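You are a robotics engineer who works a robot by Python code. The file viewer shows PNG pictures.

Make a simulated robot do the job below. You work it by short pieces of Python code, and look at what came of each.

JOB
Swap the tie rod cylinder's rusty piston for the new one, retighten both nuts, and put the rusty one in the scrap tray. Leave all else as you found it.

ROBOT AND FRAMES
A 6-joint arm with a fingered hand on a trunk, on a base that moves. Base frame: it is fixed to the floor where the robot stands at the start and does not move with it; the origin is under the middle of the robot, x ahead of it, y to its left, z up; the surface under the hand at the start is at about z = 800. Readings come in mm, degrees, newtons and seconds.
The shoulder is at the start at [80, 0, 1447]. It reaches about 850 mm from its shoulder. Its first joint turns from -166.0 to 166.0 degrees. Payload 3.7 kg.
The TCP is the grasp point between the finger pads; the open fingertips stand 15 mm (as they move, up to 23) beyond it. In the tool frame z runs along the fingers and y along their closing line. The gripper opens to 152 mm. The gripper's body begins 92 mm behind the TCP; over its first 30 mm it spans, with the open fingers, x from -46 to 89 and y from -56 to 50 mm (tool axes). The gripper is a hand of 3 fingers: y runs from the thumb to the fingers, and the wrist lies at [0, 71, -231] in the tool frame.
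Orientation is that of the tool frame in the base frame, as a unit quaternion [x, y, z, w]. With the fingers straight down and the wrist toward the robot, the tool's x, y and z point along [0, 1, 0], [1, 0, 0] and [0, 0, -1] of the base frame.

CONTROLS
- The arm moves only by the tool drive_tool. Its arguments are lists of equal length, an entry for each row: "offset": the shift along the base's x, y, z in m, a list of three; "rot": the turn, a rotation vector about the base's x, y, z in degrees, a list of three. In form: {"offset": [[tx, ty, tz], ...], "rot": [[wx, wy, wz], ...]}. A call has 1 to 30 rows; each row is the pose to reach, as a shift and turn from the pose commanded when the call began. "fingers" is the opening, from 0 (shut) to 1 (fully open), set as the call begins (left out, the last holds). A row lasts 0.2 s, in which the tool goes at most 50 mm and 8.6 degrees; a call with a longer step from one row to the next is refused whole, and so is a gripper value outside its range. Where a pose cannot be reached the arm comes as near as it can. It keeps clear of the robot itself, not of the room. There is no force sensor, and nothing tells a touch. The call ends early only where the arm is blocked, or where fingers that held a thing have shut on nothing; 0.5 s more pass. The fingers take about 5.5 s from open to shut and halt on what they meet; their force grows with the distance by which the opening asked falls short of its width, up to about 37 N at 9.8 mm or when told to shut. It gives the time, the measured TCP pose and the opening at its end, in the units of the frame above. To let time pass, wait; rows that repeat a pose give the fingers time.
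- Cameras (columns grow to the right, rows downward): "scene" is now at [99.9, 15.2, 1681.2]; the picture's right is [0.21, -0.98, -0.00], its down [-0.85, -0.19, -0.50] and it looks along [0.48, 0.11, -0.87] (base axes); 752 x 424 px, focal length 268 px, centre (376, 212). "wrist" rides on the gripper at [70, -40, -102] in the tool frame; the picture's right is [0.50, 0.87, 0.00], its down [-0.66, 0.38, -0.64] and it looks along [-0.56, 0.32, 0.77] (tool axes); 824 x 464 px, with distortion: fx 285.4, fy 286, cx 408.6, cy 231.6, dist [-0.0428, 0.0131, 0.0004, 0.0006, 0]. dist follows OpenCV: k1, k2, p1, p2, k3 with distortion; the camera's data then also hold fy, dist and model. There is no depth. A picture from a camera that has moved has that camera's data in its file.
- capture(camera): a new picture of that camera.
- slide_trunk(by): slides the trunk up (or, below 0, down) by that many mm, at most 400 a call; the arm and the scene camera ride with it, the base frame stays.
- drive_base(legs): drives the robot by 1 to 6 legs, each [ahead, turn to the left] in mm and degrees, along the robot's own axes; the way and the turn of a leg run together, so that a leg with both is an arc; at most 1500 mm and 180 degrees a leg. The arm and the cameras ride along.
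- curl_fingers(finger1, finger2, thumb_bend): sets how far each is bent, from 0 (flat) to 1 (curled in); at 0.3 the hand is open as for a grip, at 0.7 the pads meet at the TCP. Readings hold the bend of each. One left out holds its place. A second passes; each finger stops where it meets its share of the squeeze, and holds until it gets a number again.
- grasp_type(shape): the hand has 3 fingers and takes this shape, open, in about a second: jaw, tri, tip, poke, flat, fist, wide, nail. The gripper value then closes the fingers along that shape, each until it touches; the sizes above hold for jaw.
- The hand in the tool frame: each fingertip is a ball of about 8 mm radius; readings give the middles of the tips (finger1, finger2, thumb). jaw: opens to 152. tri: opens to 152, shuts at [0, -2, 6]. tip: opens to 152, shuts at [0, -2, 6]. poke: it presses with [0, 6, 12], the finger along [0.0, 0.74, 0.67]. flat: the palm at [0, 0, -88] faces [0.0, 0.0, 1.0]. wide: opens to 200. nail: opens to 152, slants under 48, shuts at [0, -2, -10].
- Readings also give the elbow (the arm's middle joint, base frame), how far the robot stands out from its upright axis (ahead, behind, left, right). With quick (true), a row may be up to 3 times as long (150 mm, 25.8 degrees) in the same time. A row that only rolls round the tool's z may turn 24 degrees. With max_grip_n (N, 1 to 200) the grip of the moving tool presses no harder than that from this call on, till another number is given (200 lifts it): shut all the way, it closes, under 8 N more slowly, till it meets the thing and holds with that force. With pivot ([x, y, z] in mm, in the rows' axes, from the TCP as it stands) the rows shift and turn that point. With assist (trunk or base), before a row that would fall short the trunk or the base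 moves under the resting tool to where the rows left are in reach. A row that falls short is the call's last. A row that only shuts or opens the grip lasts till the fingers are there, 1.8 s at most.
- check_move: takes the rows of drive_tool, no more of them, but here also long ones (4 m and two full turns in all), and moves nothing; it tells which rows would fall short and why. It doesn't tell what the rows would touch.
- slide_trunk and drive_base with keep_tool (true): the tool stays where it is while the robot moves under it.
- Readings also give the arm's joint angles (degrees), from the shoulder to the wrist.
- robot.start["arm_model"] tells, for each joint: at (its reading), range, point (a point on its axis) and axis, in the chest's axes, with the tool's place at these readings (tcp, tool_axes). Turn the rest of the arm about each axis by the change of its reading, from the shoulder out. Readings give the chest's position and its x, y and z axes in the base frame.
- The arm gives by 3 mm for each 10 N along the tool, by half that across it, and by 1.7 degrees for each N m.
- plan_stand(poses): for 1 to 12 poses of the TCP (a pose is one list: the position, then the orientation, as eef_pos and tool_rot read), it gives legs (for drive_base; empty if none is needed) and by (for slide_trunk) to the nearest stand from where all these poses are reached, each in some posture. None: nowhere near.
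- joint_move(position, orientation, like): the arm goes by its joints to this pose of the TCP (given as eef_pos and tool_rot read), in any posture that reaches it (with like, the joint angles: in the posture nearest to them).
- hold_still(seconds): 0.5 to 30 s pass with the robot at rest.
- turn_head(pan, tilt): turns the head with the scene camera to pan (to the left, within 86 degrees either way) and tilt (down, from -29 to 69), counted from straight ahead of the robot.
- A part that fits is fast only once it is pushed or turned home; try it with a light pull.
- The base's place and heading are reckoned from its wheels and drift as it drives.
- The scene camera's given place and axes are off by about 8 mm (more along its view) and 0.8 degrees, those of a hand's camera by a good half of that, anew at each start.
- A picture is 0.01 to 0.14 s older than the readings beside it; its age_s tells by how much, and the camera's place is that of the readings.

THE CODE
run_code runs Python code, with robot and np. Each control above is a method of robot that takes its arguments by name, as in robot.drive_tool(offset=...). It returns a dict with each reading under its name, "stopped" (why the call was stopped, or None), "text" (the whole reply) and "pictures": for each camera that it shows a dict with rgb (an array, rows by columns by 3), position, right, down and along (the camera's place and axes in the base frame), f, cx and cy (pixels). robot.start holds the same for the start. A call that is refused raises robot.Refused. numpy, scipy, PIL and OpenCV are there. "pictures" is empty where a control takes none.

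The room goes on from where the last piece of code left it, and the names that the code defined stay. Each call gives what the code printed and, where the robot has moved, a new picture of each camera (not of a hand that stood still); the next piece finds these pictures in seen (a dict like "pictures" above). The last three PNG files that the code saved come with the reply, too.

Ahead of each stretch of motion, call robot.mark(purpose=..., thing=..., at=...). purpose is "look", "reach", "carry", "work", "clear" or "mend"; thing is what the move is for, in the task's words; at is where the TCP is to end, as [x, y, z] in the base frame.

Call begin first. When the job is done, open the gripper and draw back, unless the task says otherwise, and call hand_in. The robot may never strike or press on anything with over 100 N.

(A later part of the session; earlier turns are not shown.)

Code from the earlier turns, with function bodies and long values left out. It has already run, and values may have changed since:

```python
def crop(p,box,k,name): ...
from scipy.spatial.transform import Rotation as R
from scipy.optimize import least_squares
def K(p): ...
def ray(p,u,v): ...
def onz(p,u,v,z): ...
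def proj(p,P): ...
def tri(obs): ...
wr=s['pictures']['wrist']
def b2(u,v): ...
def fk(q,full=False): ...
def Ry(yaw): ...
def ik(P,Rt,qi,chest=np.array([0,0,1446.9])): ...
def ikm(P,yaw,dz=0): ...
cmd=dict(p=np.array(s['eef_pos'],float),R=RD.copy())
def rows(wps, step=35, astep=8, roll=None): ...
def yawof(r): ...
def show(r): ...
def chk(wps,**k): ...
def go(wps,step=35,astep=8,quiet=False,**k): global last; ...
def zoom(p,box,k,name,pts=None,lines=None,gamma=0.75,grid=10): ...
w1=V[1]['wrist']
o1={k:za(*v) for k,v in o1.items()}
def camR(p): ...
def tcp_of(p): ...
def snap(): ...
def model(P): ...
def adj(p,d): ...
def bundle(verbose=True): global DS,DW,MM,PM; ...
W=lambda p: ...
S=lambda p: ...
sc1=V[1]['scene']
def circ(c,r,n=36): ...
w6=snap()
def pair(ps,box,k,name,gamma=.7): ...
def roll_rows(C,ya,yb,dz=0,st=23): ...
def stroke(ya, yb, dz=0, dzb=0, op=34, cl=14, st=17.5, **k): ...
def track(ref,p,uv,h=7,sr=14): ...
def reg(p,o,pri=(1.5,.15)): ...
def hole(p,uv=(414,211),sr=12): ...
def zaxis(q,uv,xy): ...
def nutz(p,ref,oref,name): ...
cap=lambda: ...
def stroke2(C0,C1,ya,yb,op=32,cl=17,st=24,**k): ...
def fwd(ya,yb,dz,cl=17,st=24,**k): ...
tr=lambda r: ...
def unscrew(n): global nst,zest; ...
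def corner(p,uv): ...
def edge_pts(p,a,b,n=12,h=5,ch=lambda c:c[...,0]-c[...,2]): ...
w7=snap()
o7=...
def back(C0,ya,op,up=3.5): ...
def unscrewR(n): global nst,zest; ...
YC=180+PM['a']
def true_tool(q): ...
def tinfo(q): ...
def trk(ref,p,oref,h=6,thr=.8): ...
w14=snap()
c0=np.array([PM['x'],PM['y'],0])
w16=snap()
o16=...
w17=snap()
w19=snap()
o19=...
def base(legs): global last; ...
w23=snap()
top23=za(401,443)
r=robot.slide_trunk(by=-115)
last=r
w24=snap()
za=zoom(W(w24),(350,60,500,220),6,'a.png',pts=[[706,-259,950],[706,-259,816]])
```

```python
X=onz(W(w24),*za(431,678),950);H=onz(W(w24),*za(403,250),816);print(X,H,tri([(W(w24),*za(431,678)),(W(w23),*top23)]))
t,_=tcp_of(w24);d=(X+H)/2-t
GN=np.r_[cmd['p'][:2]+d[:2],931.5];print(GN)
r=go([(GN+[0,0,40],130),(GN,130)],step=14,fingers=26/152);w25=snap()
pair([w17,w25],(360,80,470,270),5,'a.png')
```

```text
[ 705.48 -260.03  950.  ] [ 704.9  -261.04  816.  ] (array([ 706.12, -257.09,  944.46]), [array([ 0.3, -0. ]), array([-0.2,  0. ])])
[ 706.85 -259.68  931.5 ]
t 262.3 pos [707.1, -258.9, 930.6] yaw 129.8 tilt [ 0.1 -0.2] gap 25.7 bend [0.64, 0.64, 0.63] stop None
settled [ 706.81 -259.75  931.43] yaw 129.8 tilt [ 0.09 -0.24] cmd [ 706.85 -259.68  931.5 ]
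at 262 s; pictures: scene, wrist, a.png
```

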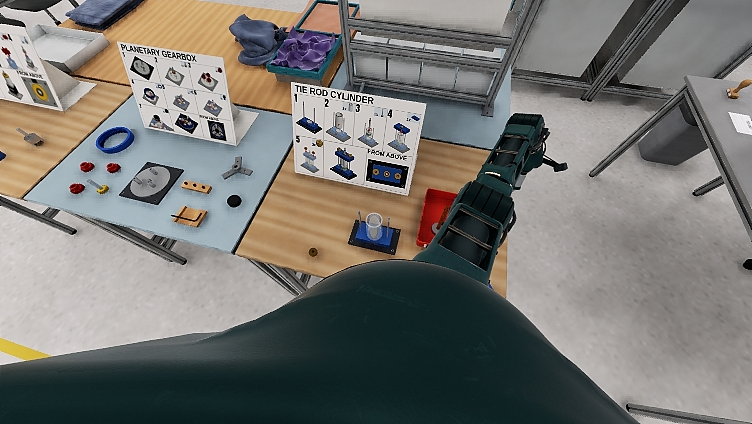

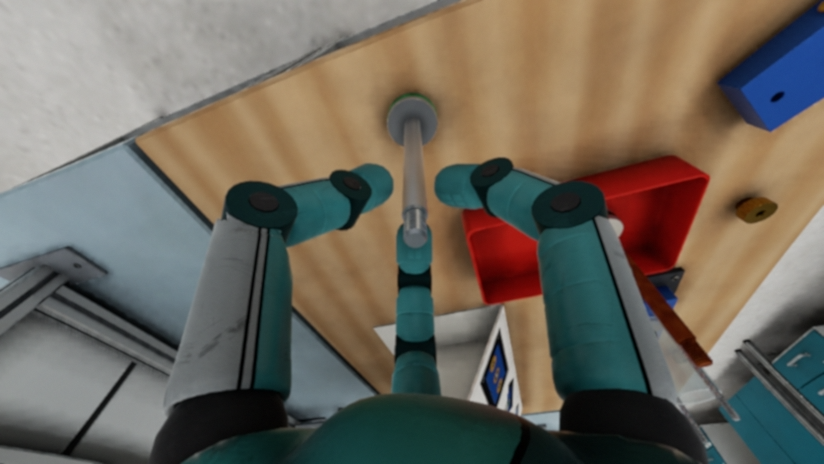

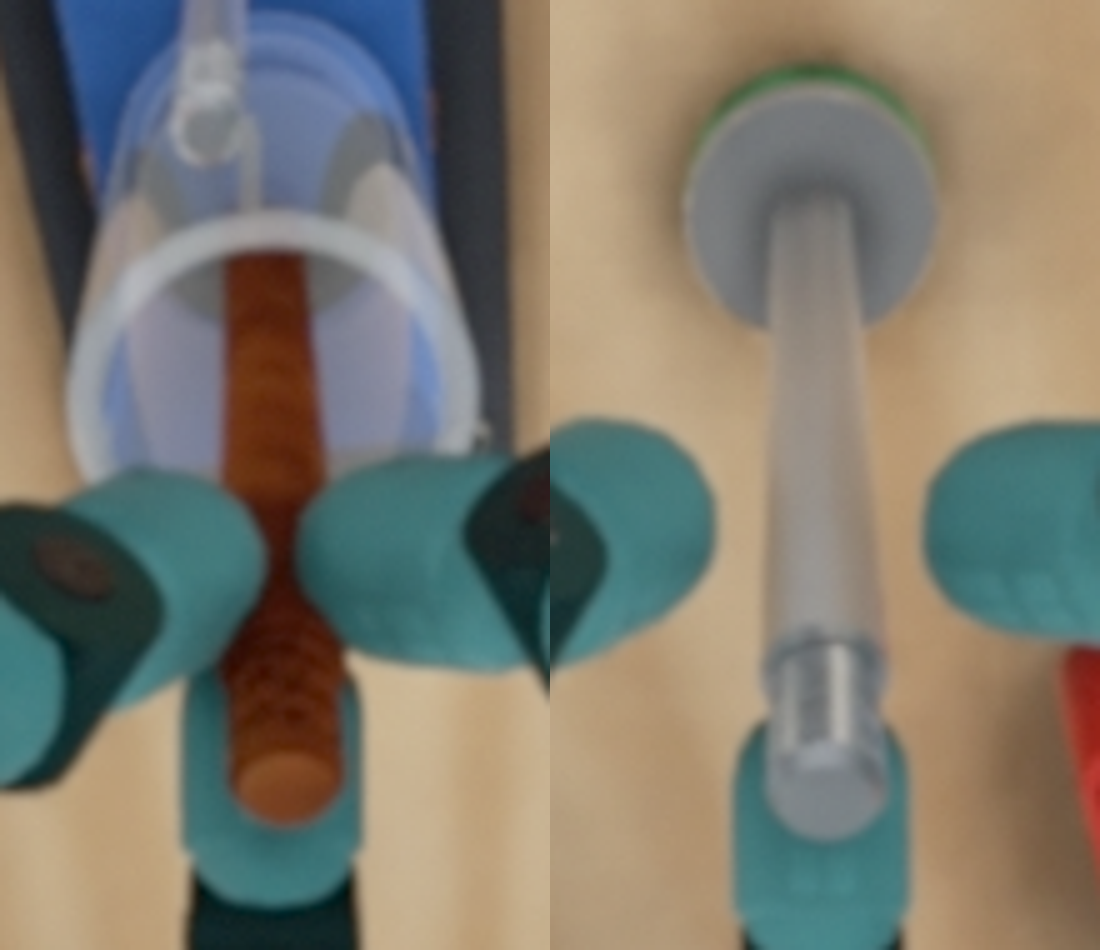

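```python
r=go([(GN,130)],fingers=0,max_grip_n=25);print(r['fingertips']);pa=cap()
robot.mark(purpose='carry',thing='new piston',at=[501.3,98.6,967])
r=go([(GN+[0,0,10],130,5),(GN+[0,0,60],130,17)]);pb=snap()
print(track(w25,pb,(412.5,122),h=20),track(w25,pb,(415.5,239),h=10))
pair([w25,pa,pb],(360,80,470,270),4,'a.png')
if 5<r['finger_gap']<12 and np.linalg.norm(track(w25,pb,(412.5,122),h=20)[0]-(412.5,122))<4:
    r=robot.slide_trunk(by=115);last=r;show(r);cmd['p']=cmd['p']+[0,0,115]
    r=base([[-111,0]]);pc=snap()
```

```text
t 264.4 pos [708.0, -259.1, 931.7] yaw 129.8 tilt [ 0.1 -0.2] gap 6.7 bend [0.69, 0.68, 0.68] stop None
[[9.7, 5.9, 5.2], [-10.1, 6.4, 6.6], [-0.2, -9.8, 5.7]]
t 266.0 pos [707.2, -258.0, 992.9] yaw 129.8 tilt [ 0.1 -0.2] gap 6.7 bend [0.69, 0.69, 0.68] stop None
settled [ 707.26 -259.46  992.29] yaw 129.8 tilt [ 0.09 -0.19] cmd [ 706.85 -259.68  991.5 ]
(array([410.92, 120.27]), np.float32(0.9071346)) (array([418.86, 241.14]), np.float32(0.9626276))
t 267.9 pos [708.1, -260.4, 1106.0] yaw 129.8 tilt [ 0.1 -0.2] gap 6.7 bend [0.69, 0.69, 0.68] stop None
t 269.7 pos [597.1, -260.3, 1108.3] yaw 129.8 tilt [ 0.2 -0.2] gap 7.3 bend [0.69, 0.69, 0.68] stop None
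[-110.16    0.31    0.  ] [ 596.69 -259.36 1106.5 ] [-46.4, -0.7, 1477.4] [1.0, -0.0008, 0.0001]
settled [ 596.97 -259.76 1108.29] yaw 129.9 tilt [ 0.1 -0.2] cmd [ 596.69 -259.36 1106.5 ]
at 270 s; pictures: scene, wrist, a.png
```

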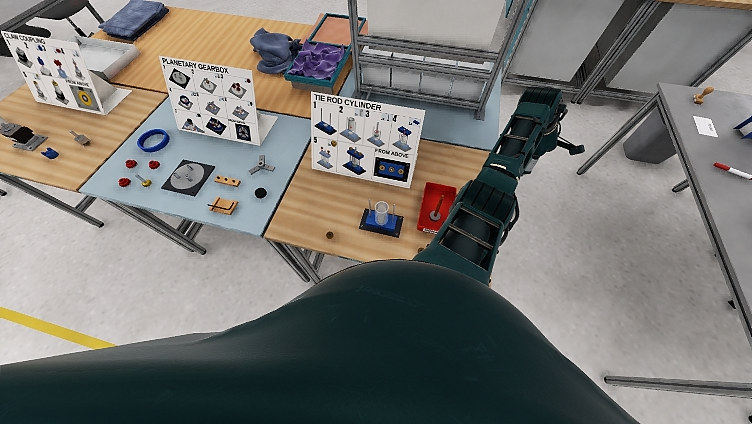

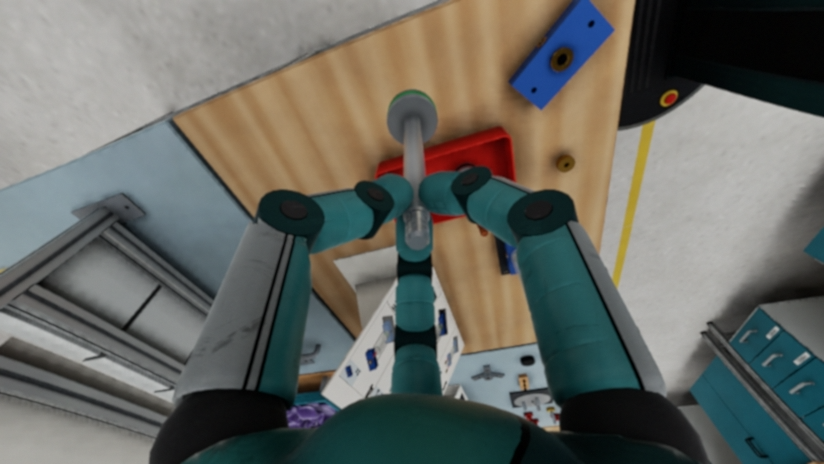

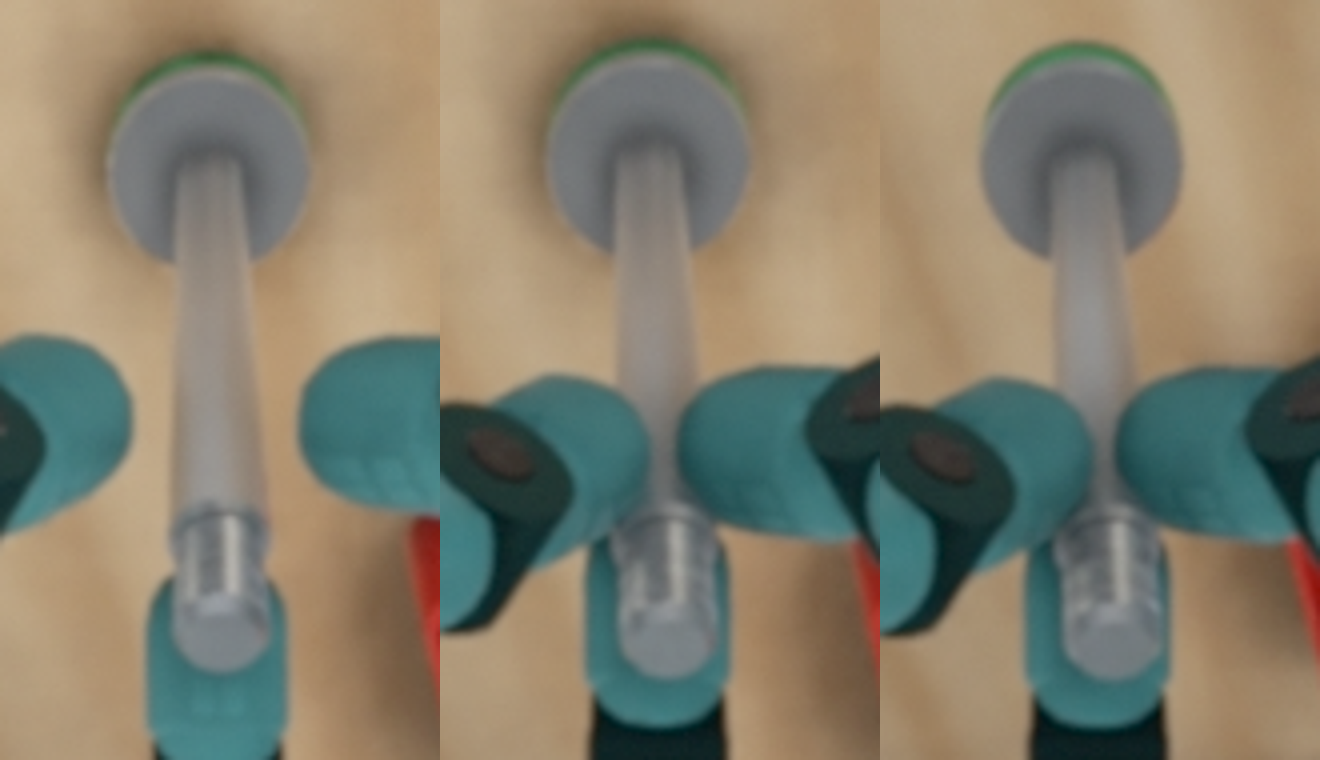

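```python
r=go([([575,-160,1108],133),([520,30,1108],139),([501.5,92,1104],140,25),([501.2,98.6,1092],140),([501.2,98.6,1064],140,14)],step=36);w26=snap()
o26=trk(w19,w26,o19);print({k:(o26[k]-o19[k]).round(1) for k in o26})
q26=reg(w26,o26,(5,.15));t26=tinfo(q26)
za=zoom(q26,(340,0,490,170),6,'a.png',pts=[MM[k] for k in MM if not k.startswith(('cap','nut'))],lines=[circ(c0+[0,0,922.6],24)])
```

```text
t 273.2 pos [502.8, 98.4, 1063.7] yaw 140.1 tilt [0.1 0. ] gap 6.8 bend [0.69, 0.69, 0.68] stop None
settled [ 501.9    99.3  1065.31] yaw 140.0 tilt [0.17 0.11] cmd [ 501.2   98.6 1064. ]
{'boltFR': array([ 0.8, -0.2]), 'boltNR': array([0.4, 0.2]), 'boltNL': array([-0.2, -0.3]), 'boltFL': array([-0.1, -0.2]), 'blkFR': array([ 0.5, -0.2]), 'blkNR': array([0.3, 0. ]), 'topR': array([0.2, 0. ])}
true tcp [ 501.62   98.88 1064.2 ] yaw 140.09 tilt [0.13 0.16] minus cmd [0.42 0.28 0.2 ]
at 273 s; pictures: scene, wrist, a.png
```

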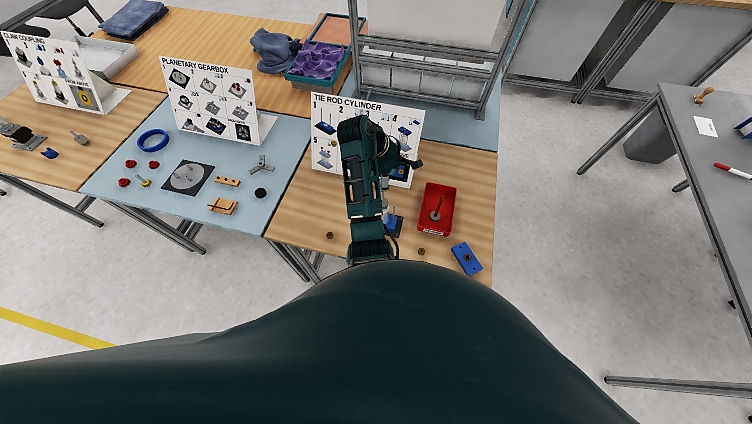

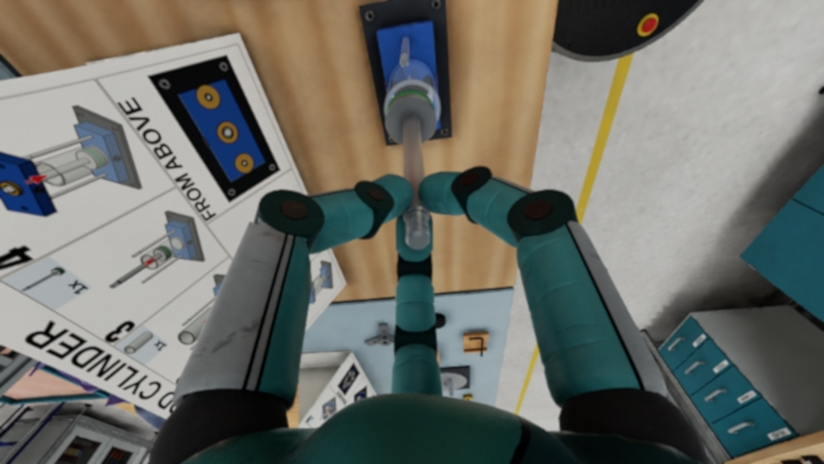

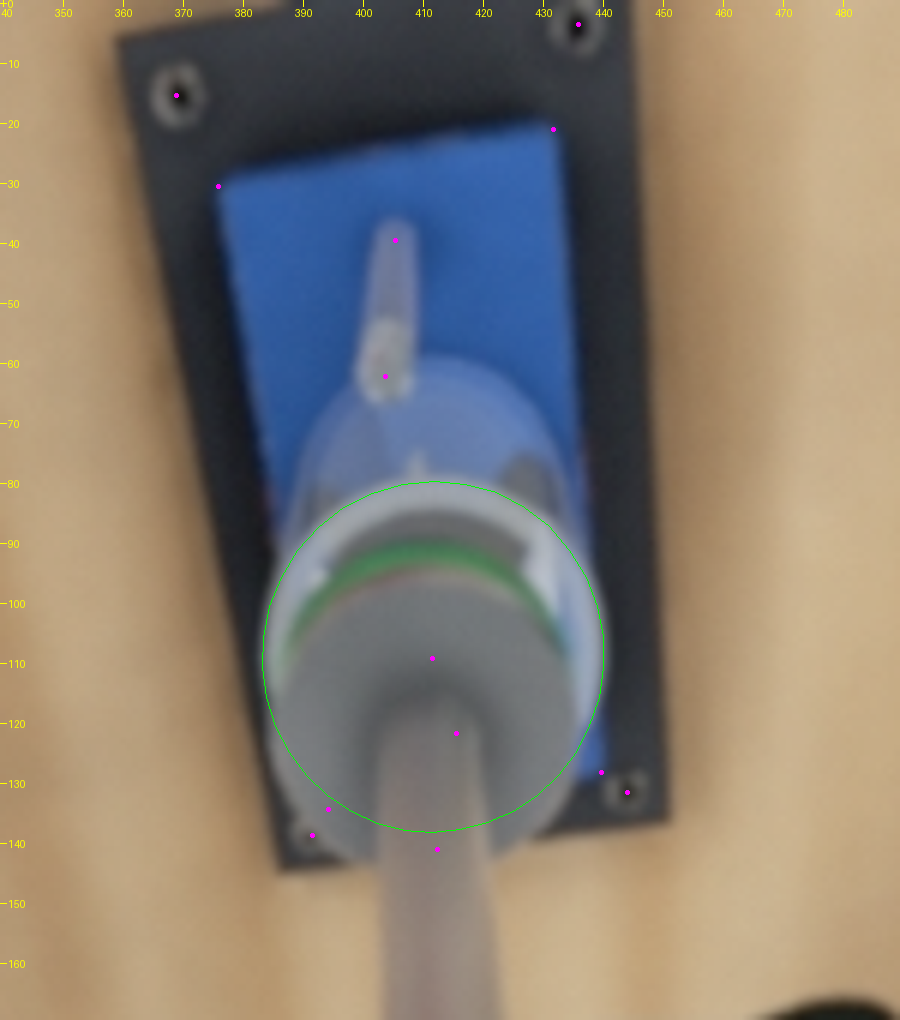

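```python
q19=reg(w19,o19)
for zz in (947,950):
    print(zz,'new',onz(q26,409.6,120.2,zz+1.5)-c0,'old',onz(q19,411.3,119.5,zz)-c0)
Hn=onz(q26,409.6,120.2,950)
zoom(q26,(370,65,455,160),11,'a.png',lines=[circ(Hn,19.3),circ(c0+[0,0,922.6],20)])
Ho=onz(q19,411.3,119.5,948.5)
zoom(q19,(370,65,455,160),11,'b.png',lines=[circ(Ho,19.3),circ(c0+[0,0,922.6],20)])
```

```text
947 new [  1.63  -1.24 948.5 ] old [  0.46  -1.1  947.  ]
950 new [  1.46  -2.26 951.5 ] old [  0.31  -2.11 950.  ]
at 273 s; pictures: a.png, b.png
```

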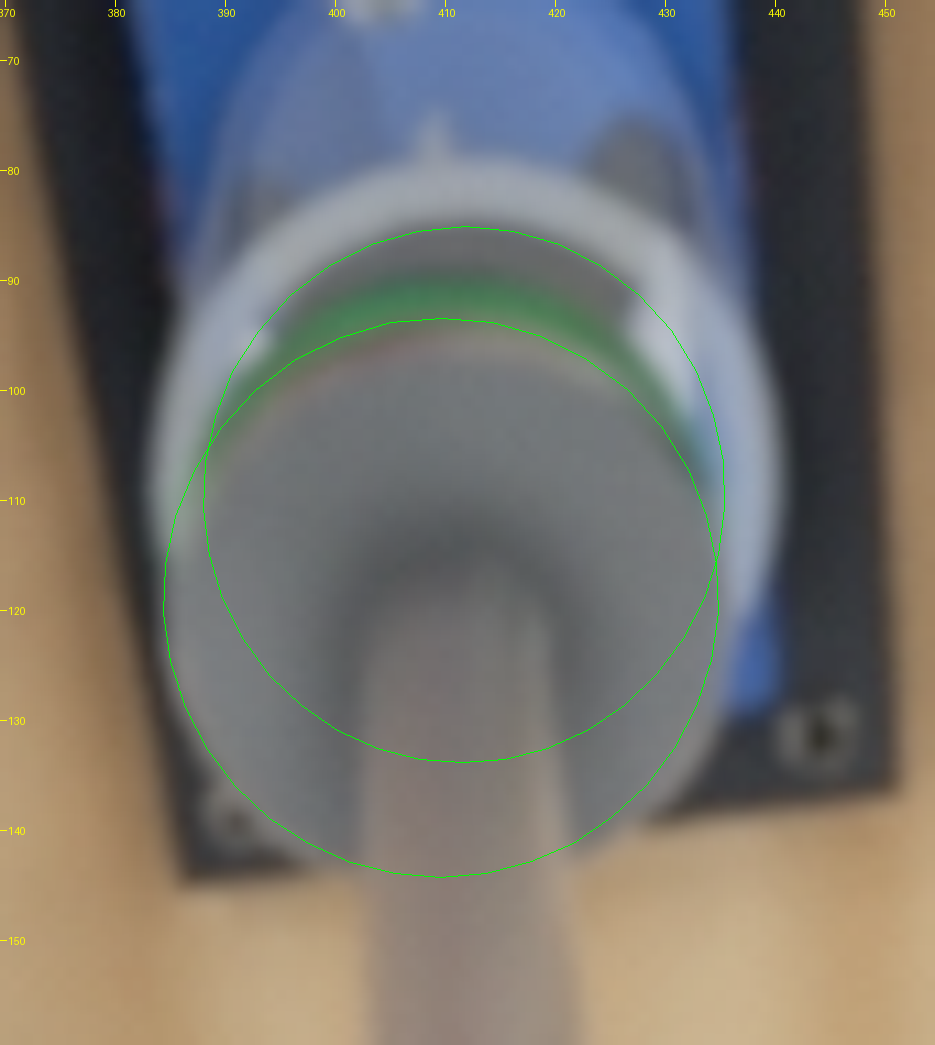

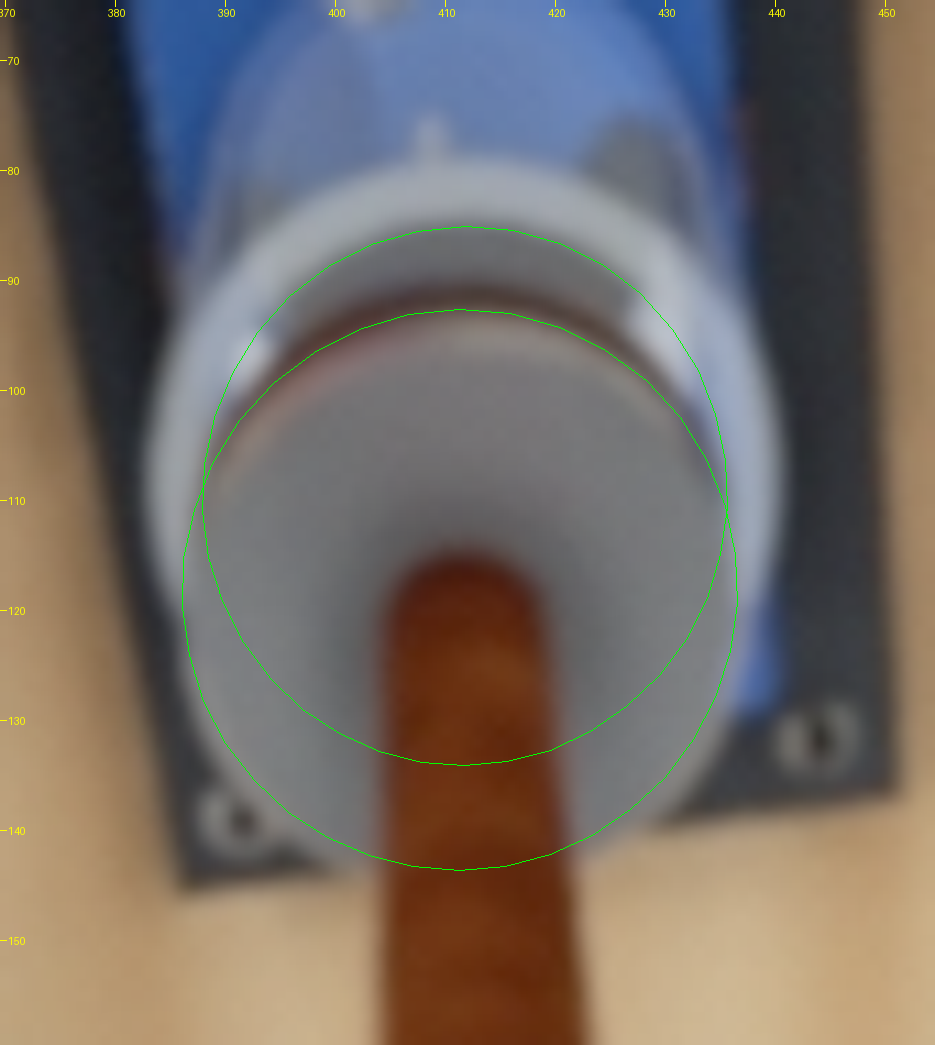

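```python
GI=np.array([499.8,98.9,0])
r=go([(GI+[0,0,1058],140),(GI+[0,0,1046],140,3)]);w27=snap()
zoom(W(w27),(360,50,465,170),8,'a.png',lines=[circ(c0+[0,0,922.6],24)])
```

```text
t 275.5 pos [500.4, 99.1, 1046.5] yaw 140.1 tilt [0.2 0.1] gap 6.9 bend [0.69, 0.69, 0.68] stop None
settled [ 498.81   99.2  1047.27] yaw 140.0 tilt [ 0.17 -0.06] cmd [ 499.8   98.9 1046. ]
at 275 s; pictures: scene, wrist, a.png
```

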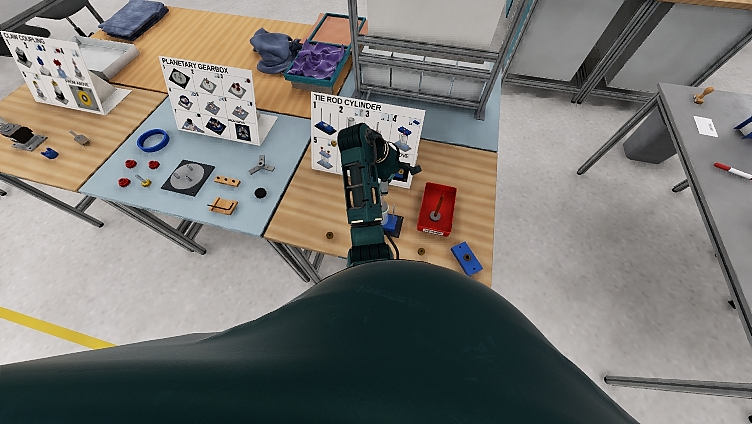

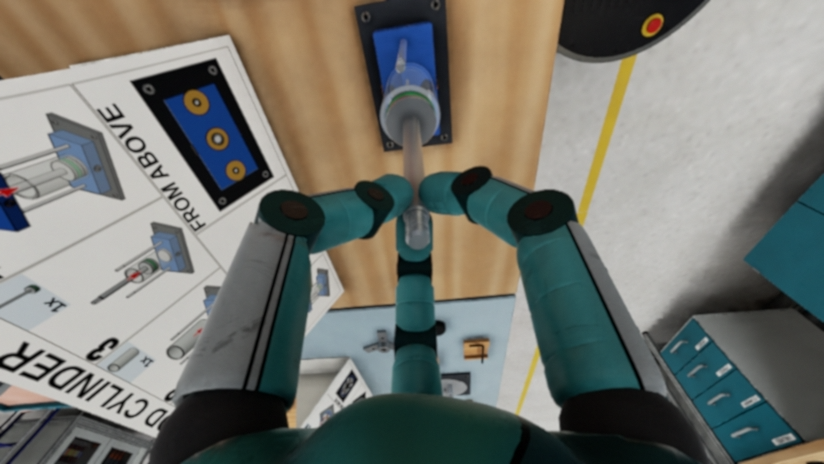

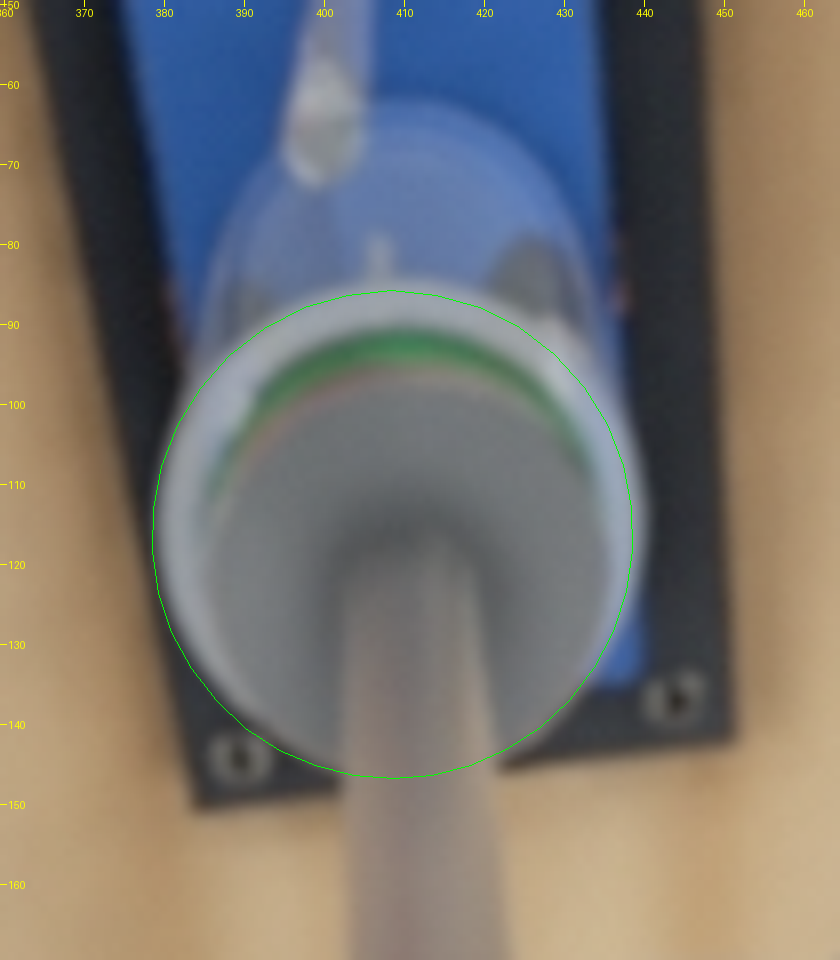

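```python
r=go([(GI+[.2,0,1028],140,6)])
if r['eef_pos'][2]<1030.5:
    r=go([([501.3,98.7,974],140,11),([501.4,98.7,965],140,3)])
w28=snap()
pair([w17,w28],(350,50,480,270),5,'a.png')
```

```text
t 276.8 pos [500.8, 99.3, 1028.1] yaw 140.1 tilt [0.1 0. ] gap 7.0 bend [0.69, 0.69, 0.68] stop None
t 279.1 pos [501.6, 98.7, 965.4] yaw 140.1 tilt [ 0.2 -0.1] gap 6.9 bend [0.69, 0.69, 0.68] stop None
settled [501.02  98.18 964.73] yaw 140.0 tilt [0.23 0.05] cmd [501.4  98.7 965. ]
at 279 s; pictures: scene, wrist, a.png
```

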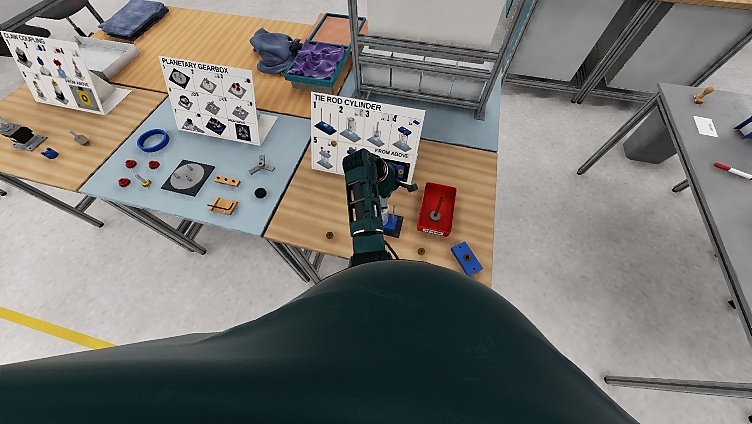

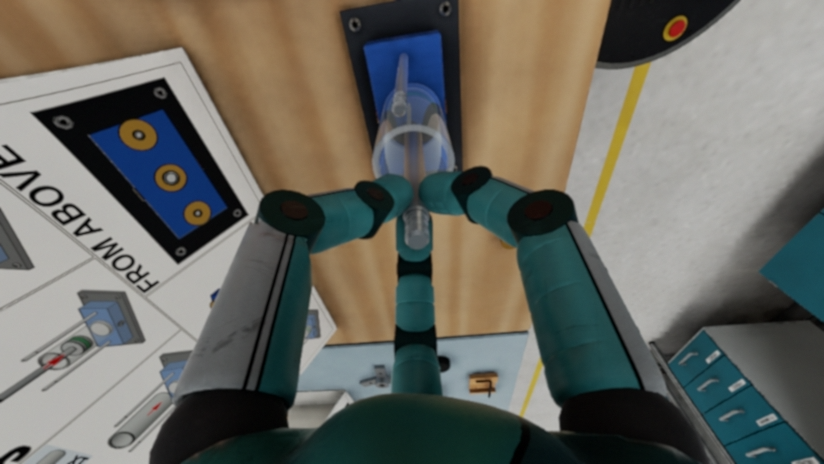

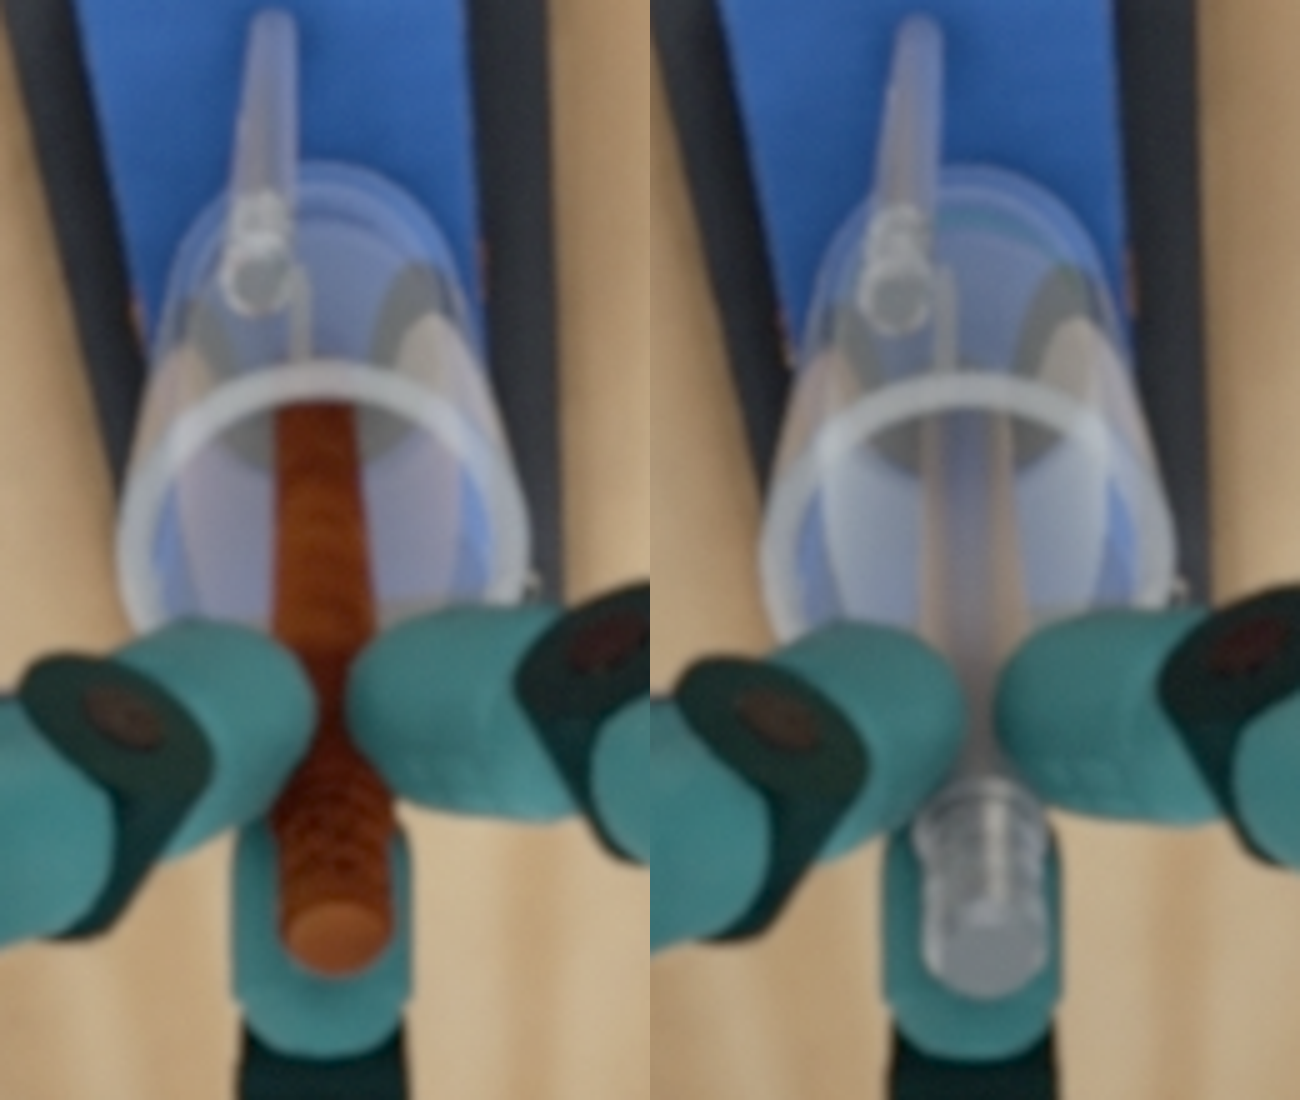

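```python
r=go([([501.4,98.7,962.3],140)])
robot.mark(purpose='clear',thing='new piston',at=[501.5,98.6,1010])
r=go([(cmd['p'].copy(),140)],fingers=38/152);print(tr(r))
if tr(r).min()>17:
    r=go([([501.5,98.6,1009],140)],step=16);w29=snap()
    o29=trk(w16,w29,{k:v for k,v in o16.items() if k!='tube'});q29=reg(w29,o29,(3,.15));tinfo(q29);print(list(o29))
    za=zoom(q29,(360,60,470,220),7,'a.png',pts=[MM[k] for k in MM if not k.startswith(('cap','nut'))],lines=[circ(c0+[0,0,922.6],24),circ(MM['rod'],4.3)])
```

```text
t 279.8 pos [502.1, 98.6, 965.0] yaw 140.0 tilt [0.3 0.1] gap 6.9 bend [0.69, 0.69, 0.68] stop None
t 281.1 pos [500.9, 98.9, 962.7] yaw 140.1 tilt [ 0.2 -0.2] gap 36.8 bend [0.6, 0.6, 0.6] stop None
[27.4 26.1 26.8]
t 282.1 pos [500.1, 98.3, 1009.8] yaw 140.1 tilt [ 0.3 -0. ] gap 36.8 bend [0.6, 0.6, 0.6] stop None
settled [ 500.37   98.49 1009.66] yaw 140.0 tilt [0.43 0.1 ] cmd [ 501.5   98.6 1009. ]
true tcp [ 500.3    98.77 1009.69] yaw 140.07 tilt [0.41 0.13] minus cmd [-1.2   0.17  0.69]
['boltFR', 'boltNL', 'blkFR', 'blkNR', 'topR', 'topL']
at 282 s; pictures: scene, wrist, a.png
```

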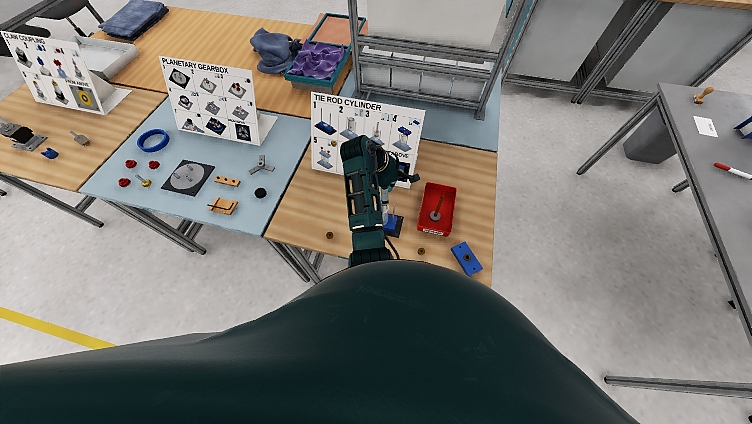

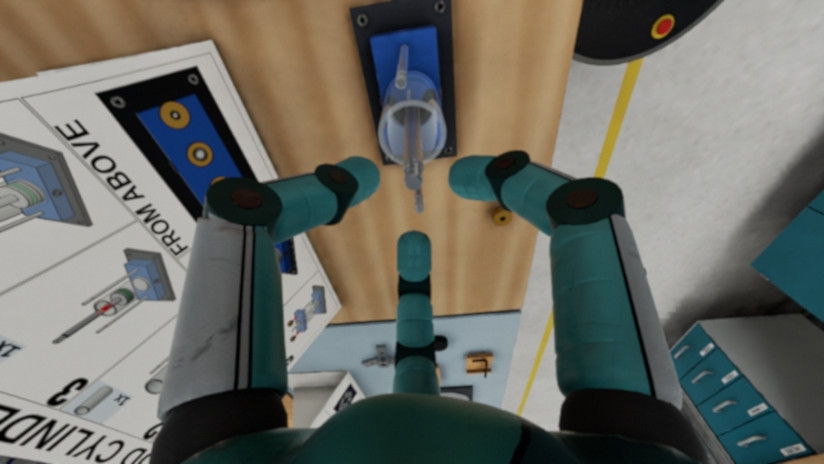

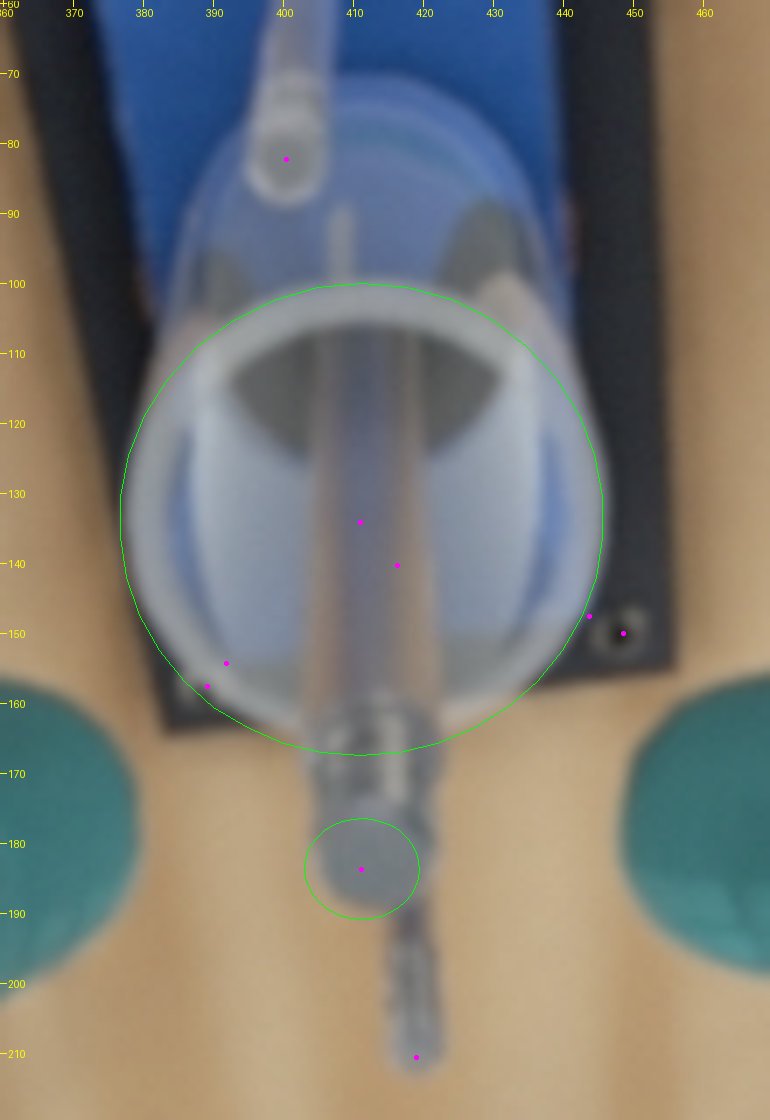

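```python
rodN=onz(q29,*za(375,858),PM['zr']);print(rodN-MM['rod'])
robot.mark(purpose='reach',thing='cylinder cap',at=[411,-201,822])
r=go([([495,80,1022],139),([460,-40,1015],134),([420,-180,950],128),([411,-201,880],126),([411,-201,862],126)],step=40,fingers=102/152);w30=snap()
za=zoom(W(w30),(280,10,520,270),4,'a.png')
```

```text
[-1.12 -0.83  0.  ]
t 284.9 pos [410.8, -200.2, 862.9] yaw 126.1 tilt [0. 0.] gap 100.7 bend [0.43, 0.43, 0.44] stop None
settled [ 410.98 -201.25  862.49] yaw 126.2 tilt [-0.01 -0.  ] cmd [ 411. -201.  862.]
at 285 s; pictures: scene, wrist, a.png
```

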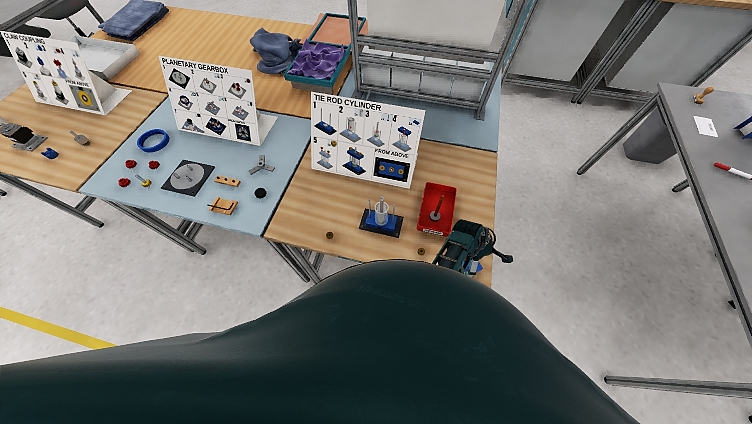

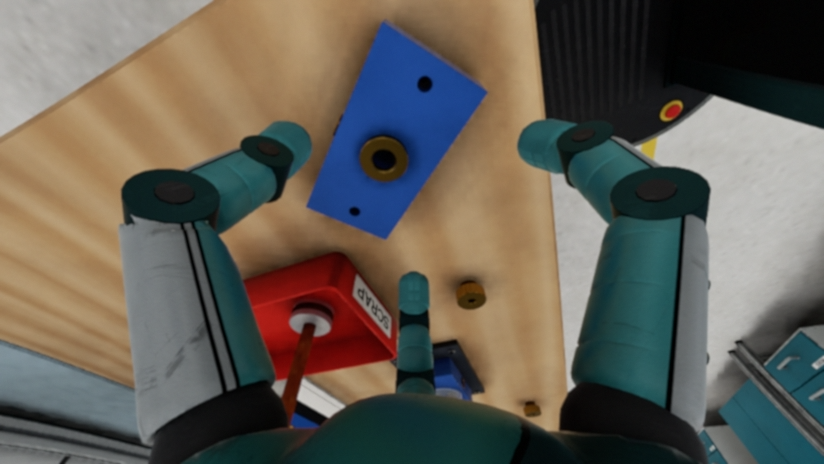

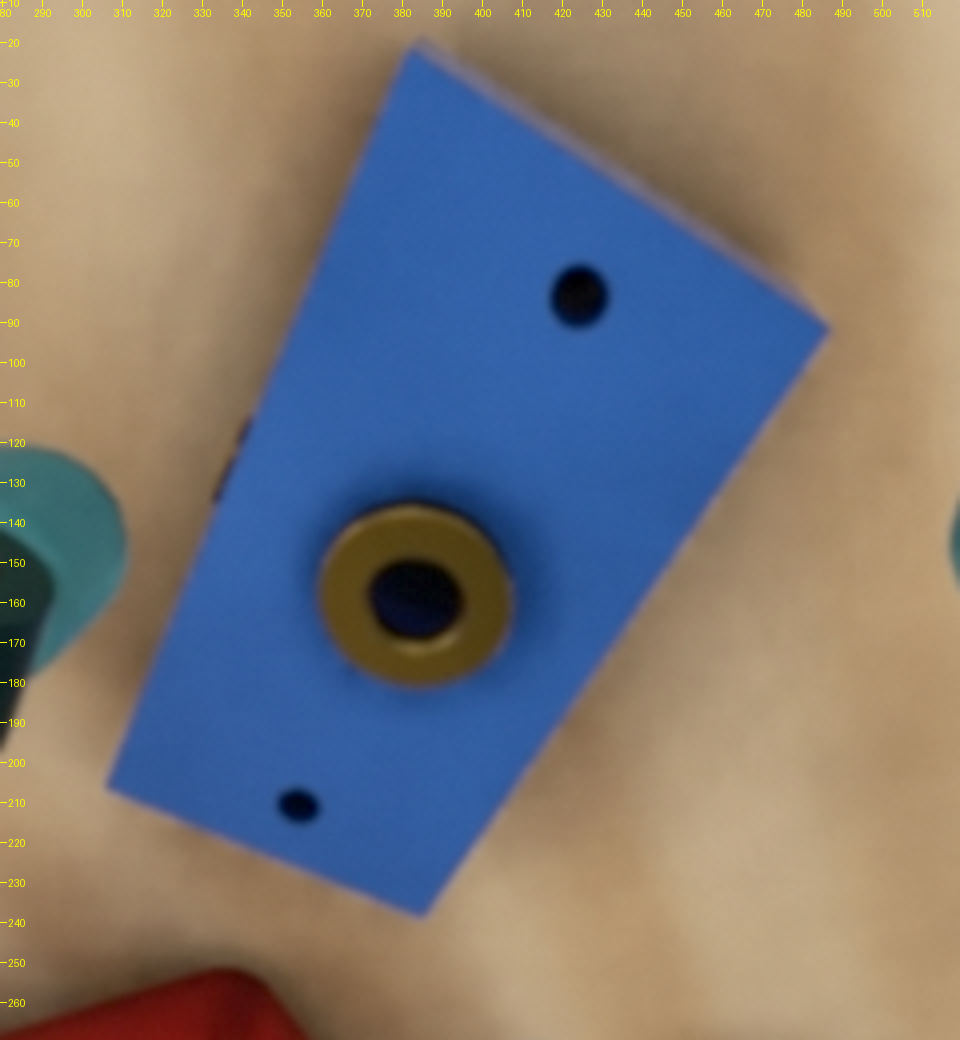

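```python
CM=dict(capFR=[PM['W'],-PM['L'],0],capNR=[-PM['W'],-PM['L'],0],capNL=[-PM['W'],PM['L'],0],capFL=[PM['W'],PM['L'],0],hR=[0,-PM['s'],0],hL=[0,PM['s'],0])
def cappose(q,o,x0):
    X=np.array([CM[k] for k in o]);U=np.array(list(o.values()))
    r=least_squares(lambda x:(proj(q,R.from_euler('xyz',x[3:],degrees=True).apply(X)+x[:3])-U).ravel(),x0)
    return r.x,np.abs(r.fun).max()
o30={k:za(*v) for k,v in dict(capFR=(410,46),capNR=(831,329),capNL=(424,919),capFL=(104,787),hR=(579.5,296),hL=(298.5,806)).items()}
x,e=cappose(W(w30),o30,[420,-215,824,0,0,-54]);print(x,e)
t,Rt=tcp_of(w30);print('in tool',Rt.T@(x[:3]-t))
yg=180+x[5];exg=np.array([np.cos(np.radians(x[5])),np.sin(np.radians(x[5])),0])
cc=(onz(W(w30),*o30['hR'],824.3)+onz(W(w30),*o30['hL'],824.3))/2;print(cc)
GC=cc-14.5*exg;GC[2]=821.3;print(GC,yg)
r=go([(GC+[0,0,20],yg),(GC,yg)],step=11,fingers=94/152)
r=go([(GC,yg)],fingers=60/152,max_grip_n=25);print(r['fingertips']);w31=snap()
```

```text
[ 421.62 -215.54  824.71    0.02    0.02  -53.58] 0.2559076271032268
in tool [ -0.16 -17.82  37.78]
[ 421.8  -215.28  824.3 ]
[ 413.2  -203.62  821.3 ] 126.41533989562036
t 286.1 pos [413.0, -203.2, 822.8] yaw 126.1 tilt [-0.1 -0.1] gap 94.1 bend [0.46, 0.46, 0.45] stop None
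t 287.4 pos [413.1, -203.5, 821.5] yaw 126.1 tilt [-0.1 -0.1] gap 69.8 bend [0.58, 0.58, 0.48] stop None
[[27.7, 16.4, 4.3], [-26.9, 16.1, 4.1], [0.6, -50.1, 6.0]]
settled [ 414.25 -203.75  822.41] yaw 126.1 tilt [ 0.08 -0.04] cmd [ 413.2  -203.62  821.3 ]
at 287 s; pictures: scene, wrist
```

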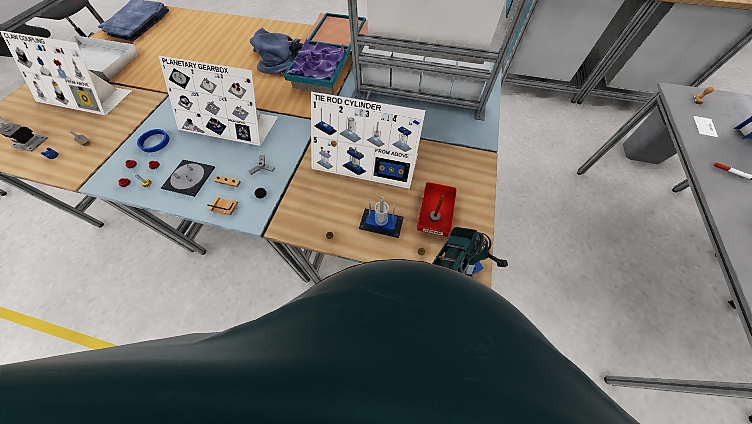

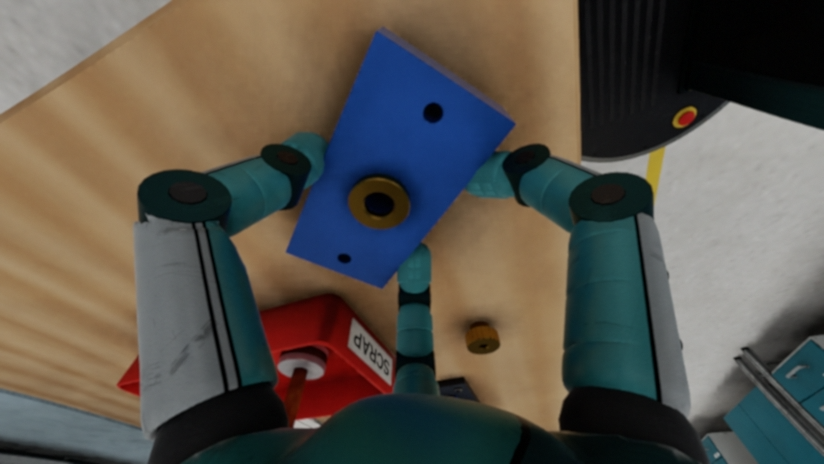

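```python
robot.mark(purpose='carry',thing='cylinder cap',at=[484,99,938])
r=go([(GC+[0,0,12],yg,6),(GC+[0,0,45],yg),([414,-192,930],128),([425,-120,995],140),([468,40,1024],166),([482.5,92,1024],177),([483,98.6,1021],YC)],step=36);w32=snap()
za=zoom(W(w32),(275,0,525,300),4,'a.png')
zb=zoom(W(w14),(275,0,525,300),4,'b.png')
```

```text
t 291.3 pos [482.7, 98.2, 1020.0] yaw 177.7 tilt [ 0.2 -0.2] gap 69.2 bend [0.58, 0.58, 0.48] stop None
settled [ 483.13   97.52 1020.62] yaw 177.7 tilt [ 0.18 -0.13] cmd [ 483.    98.6 1021. ]
at 291 s; pictures: scene, wrist, a.png, b.png
```

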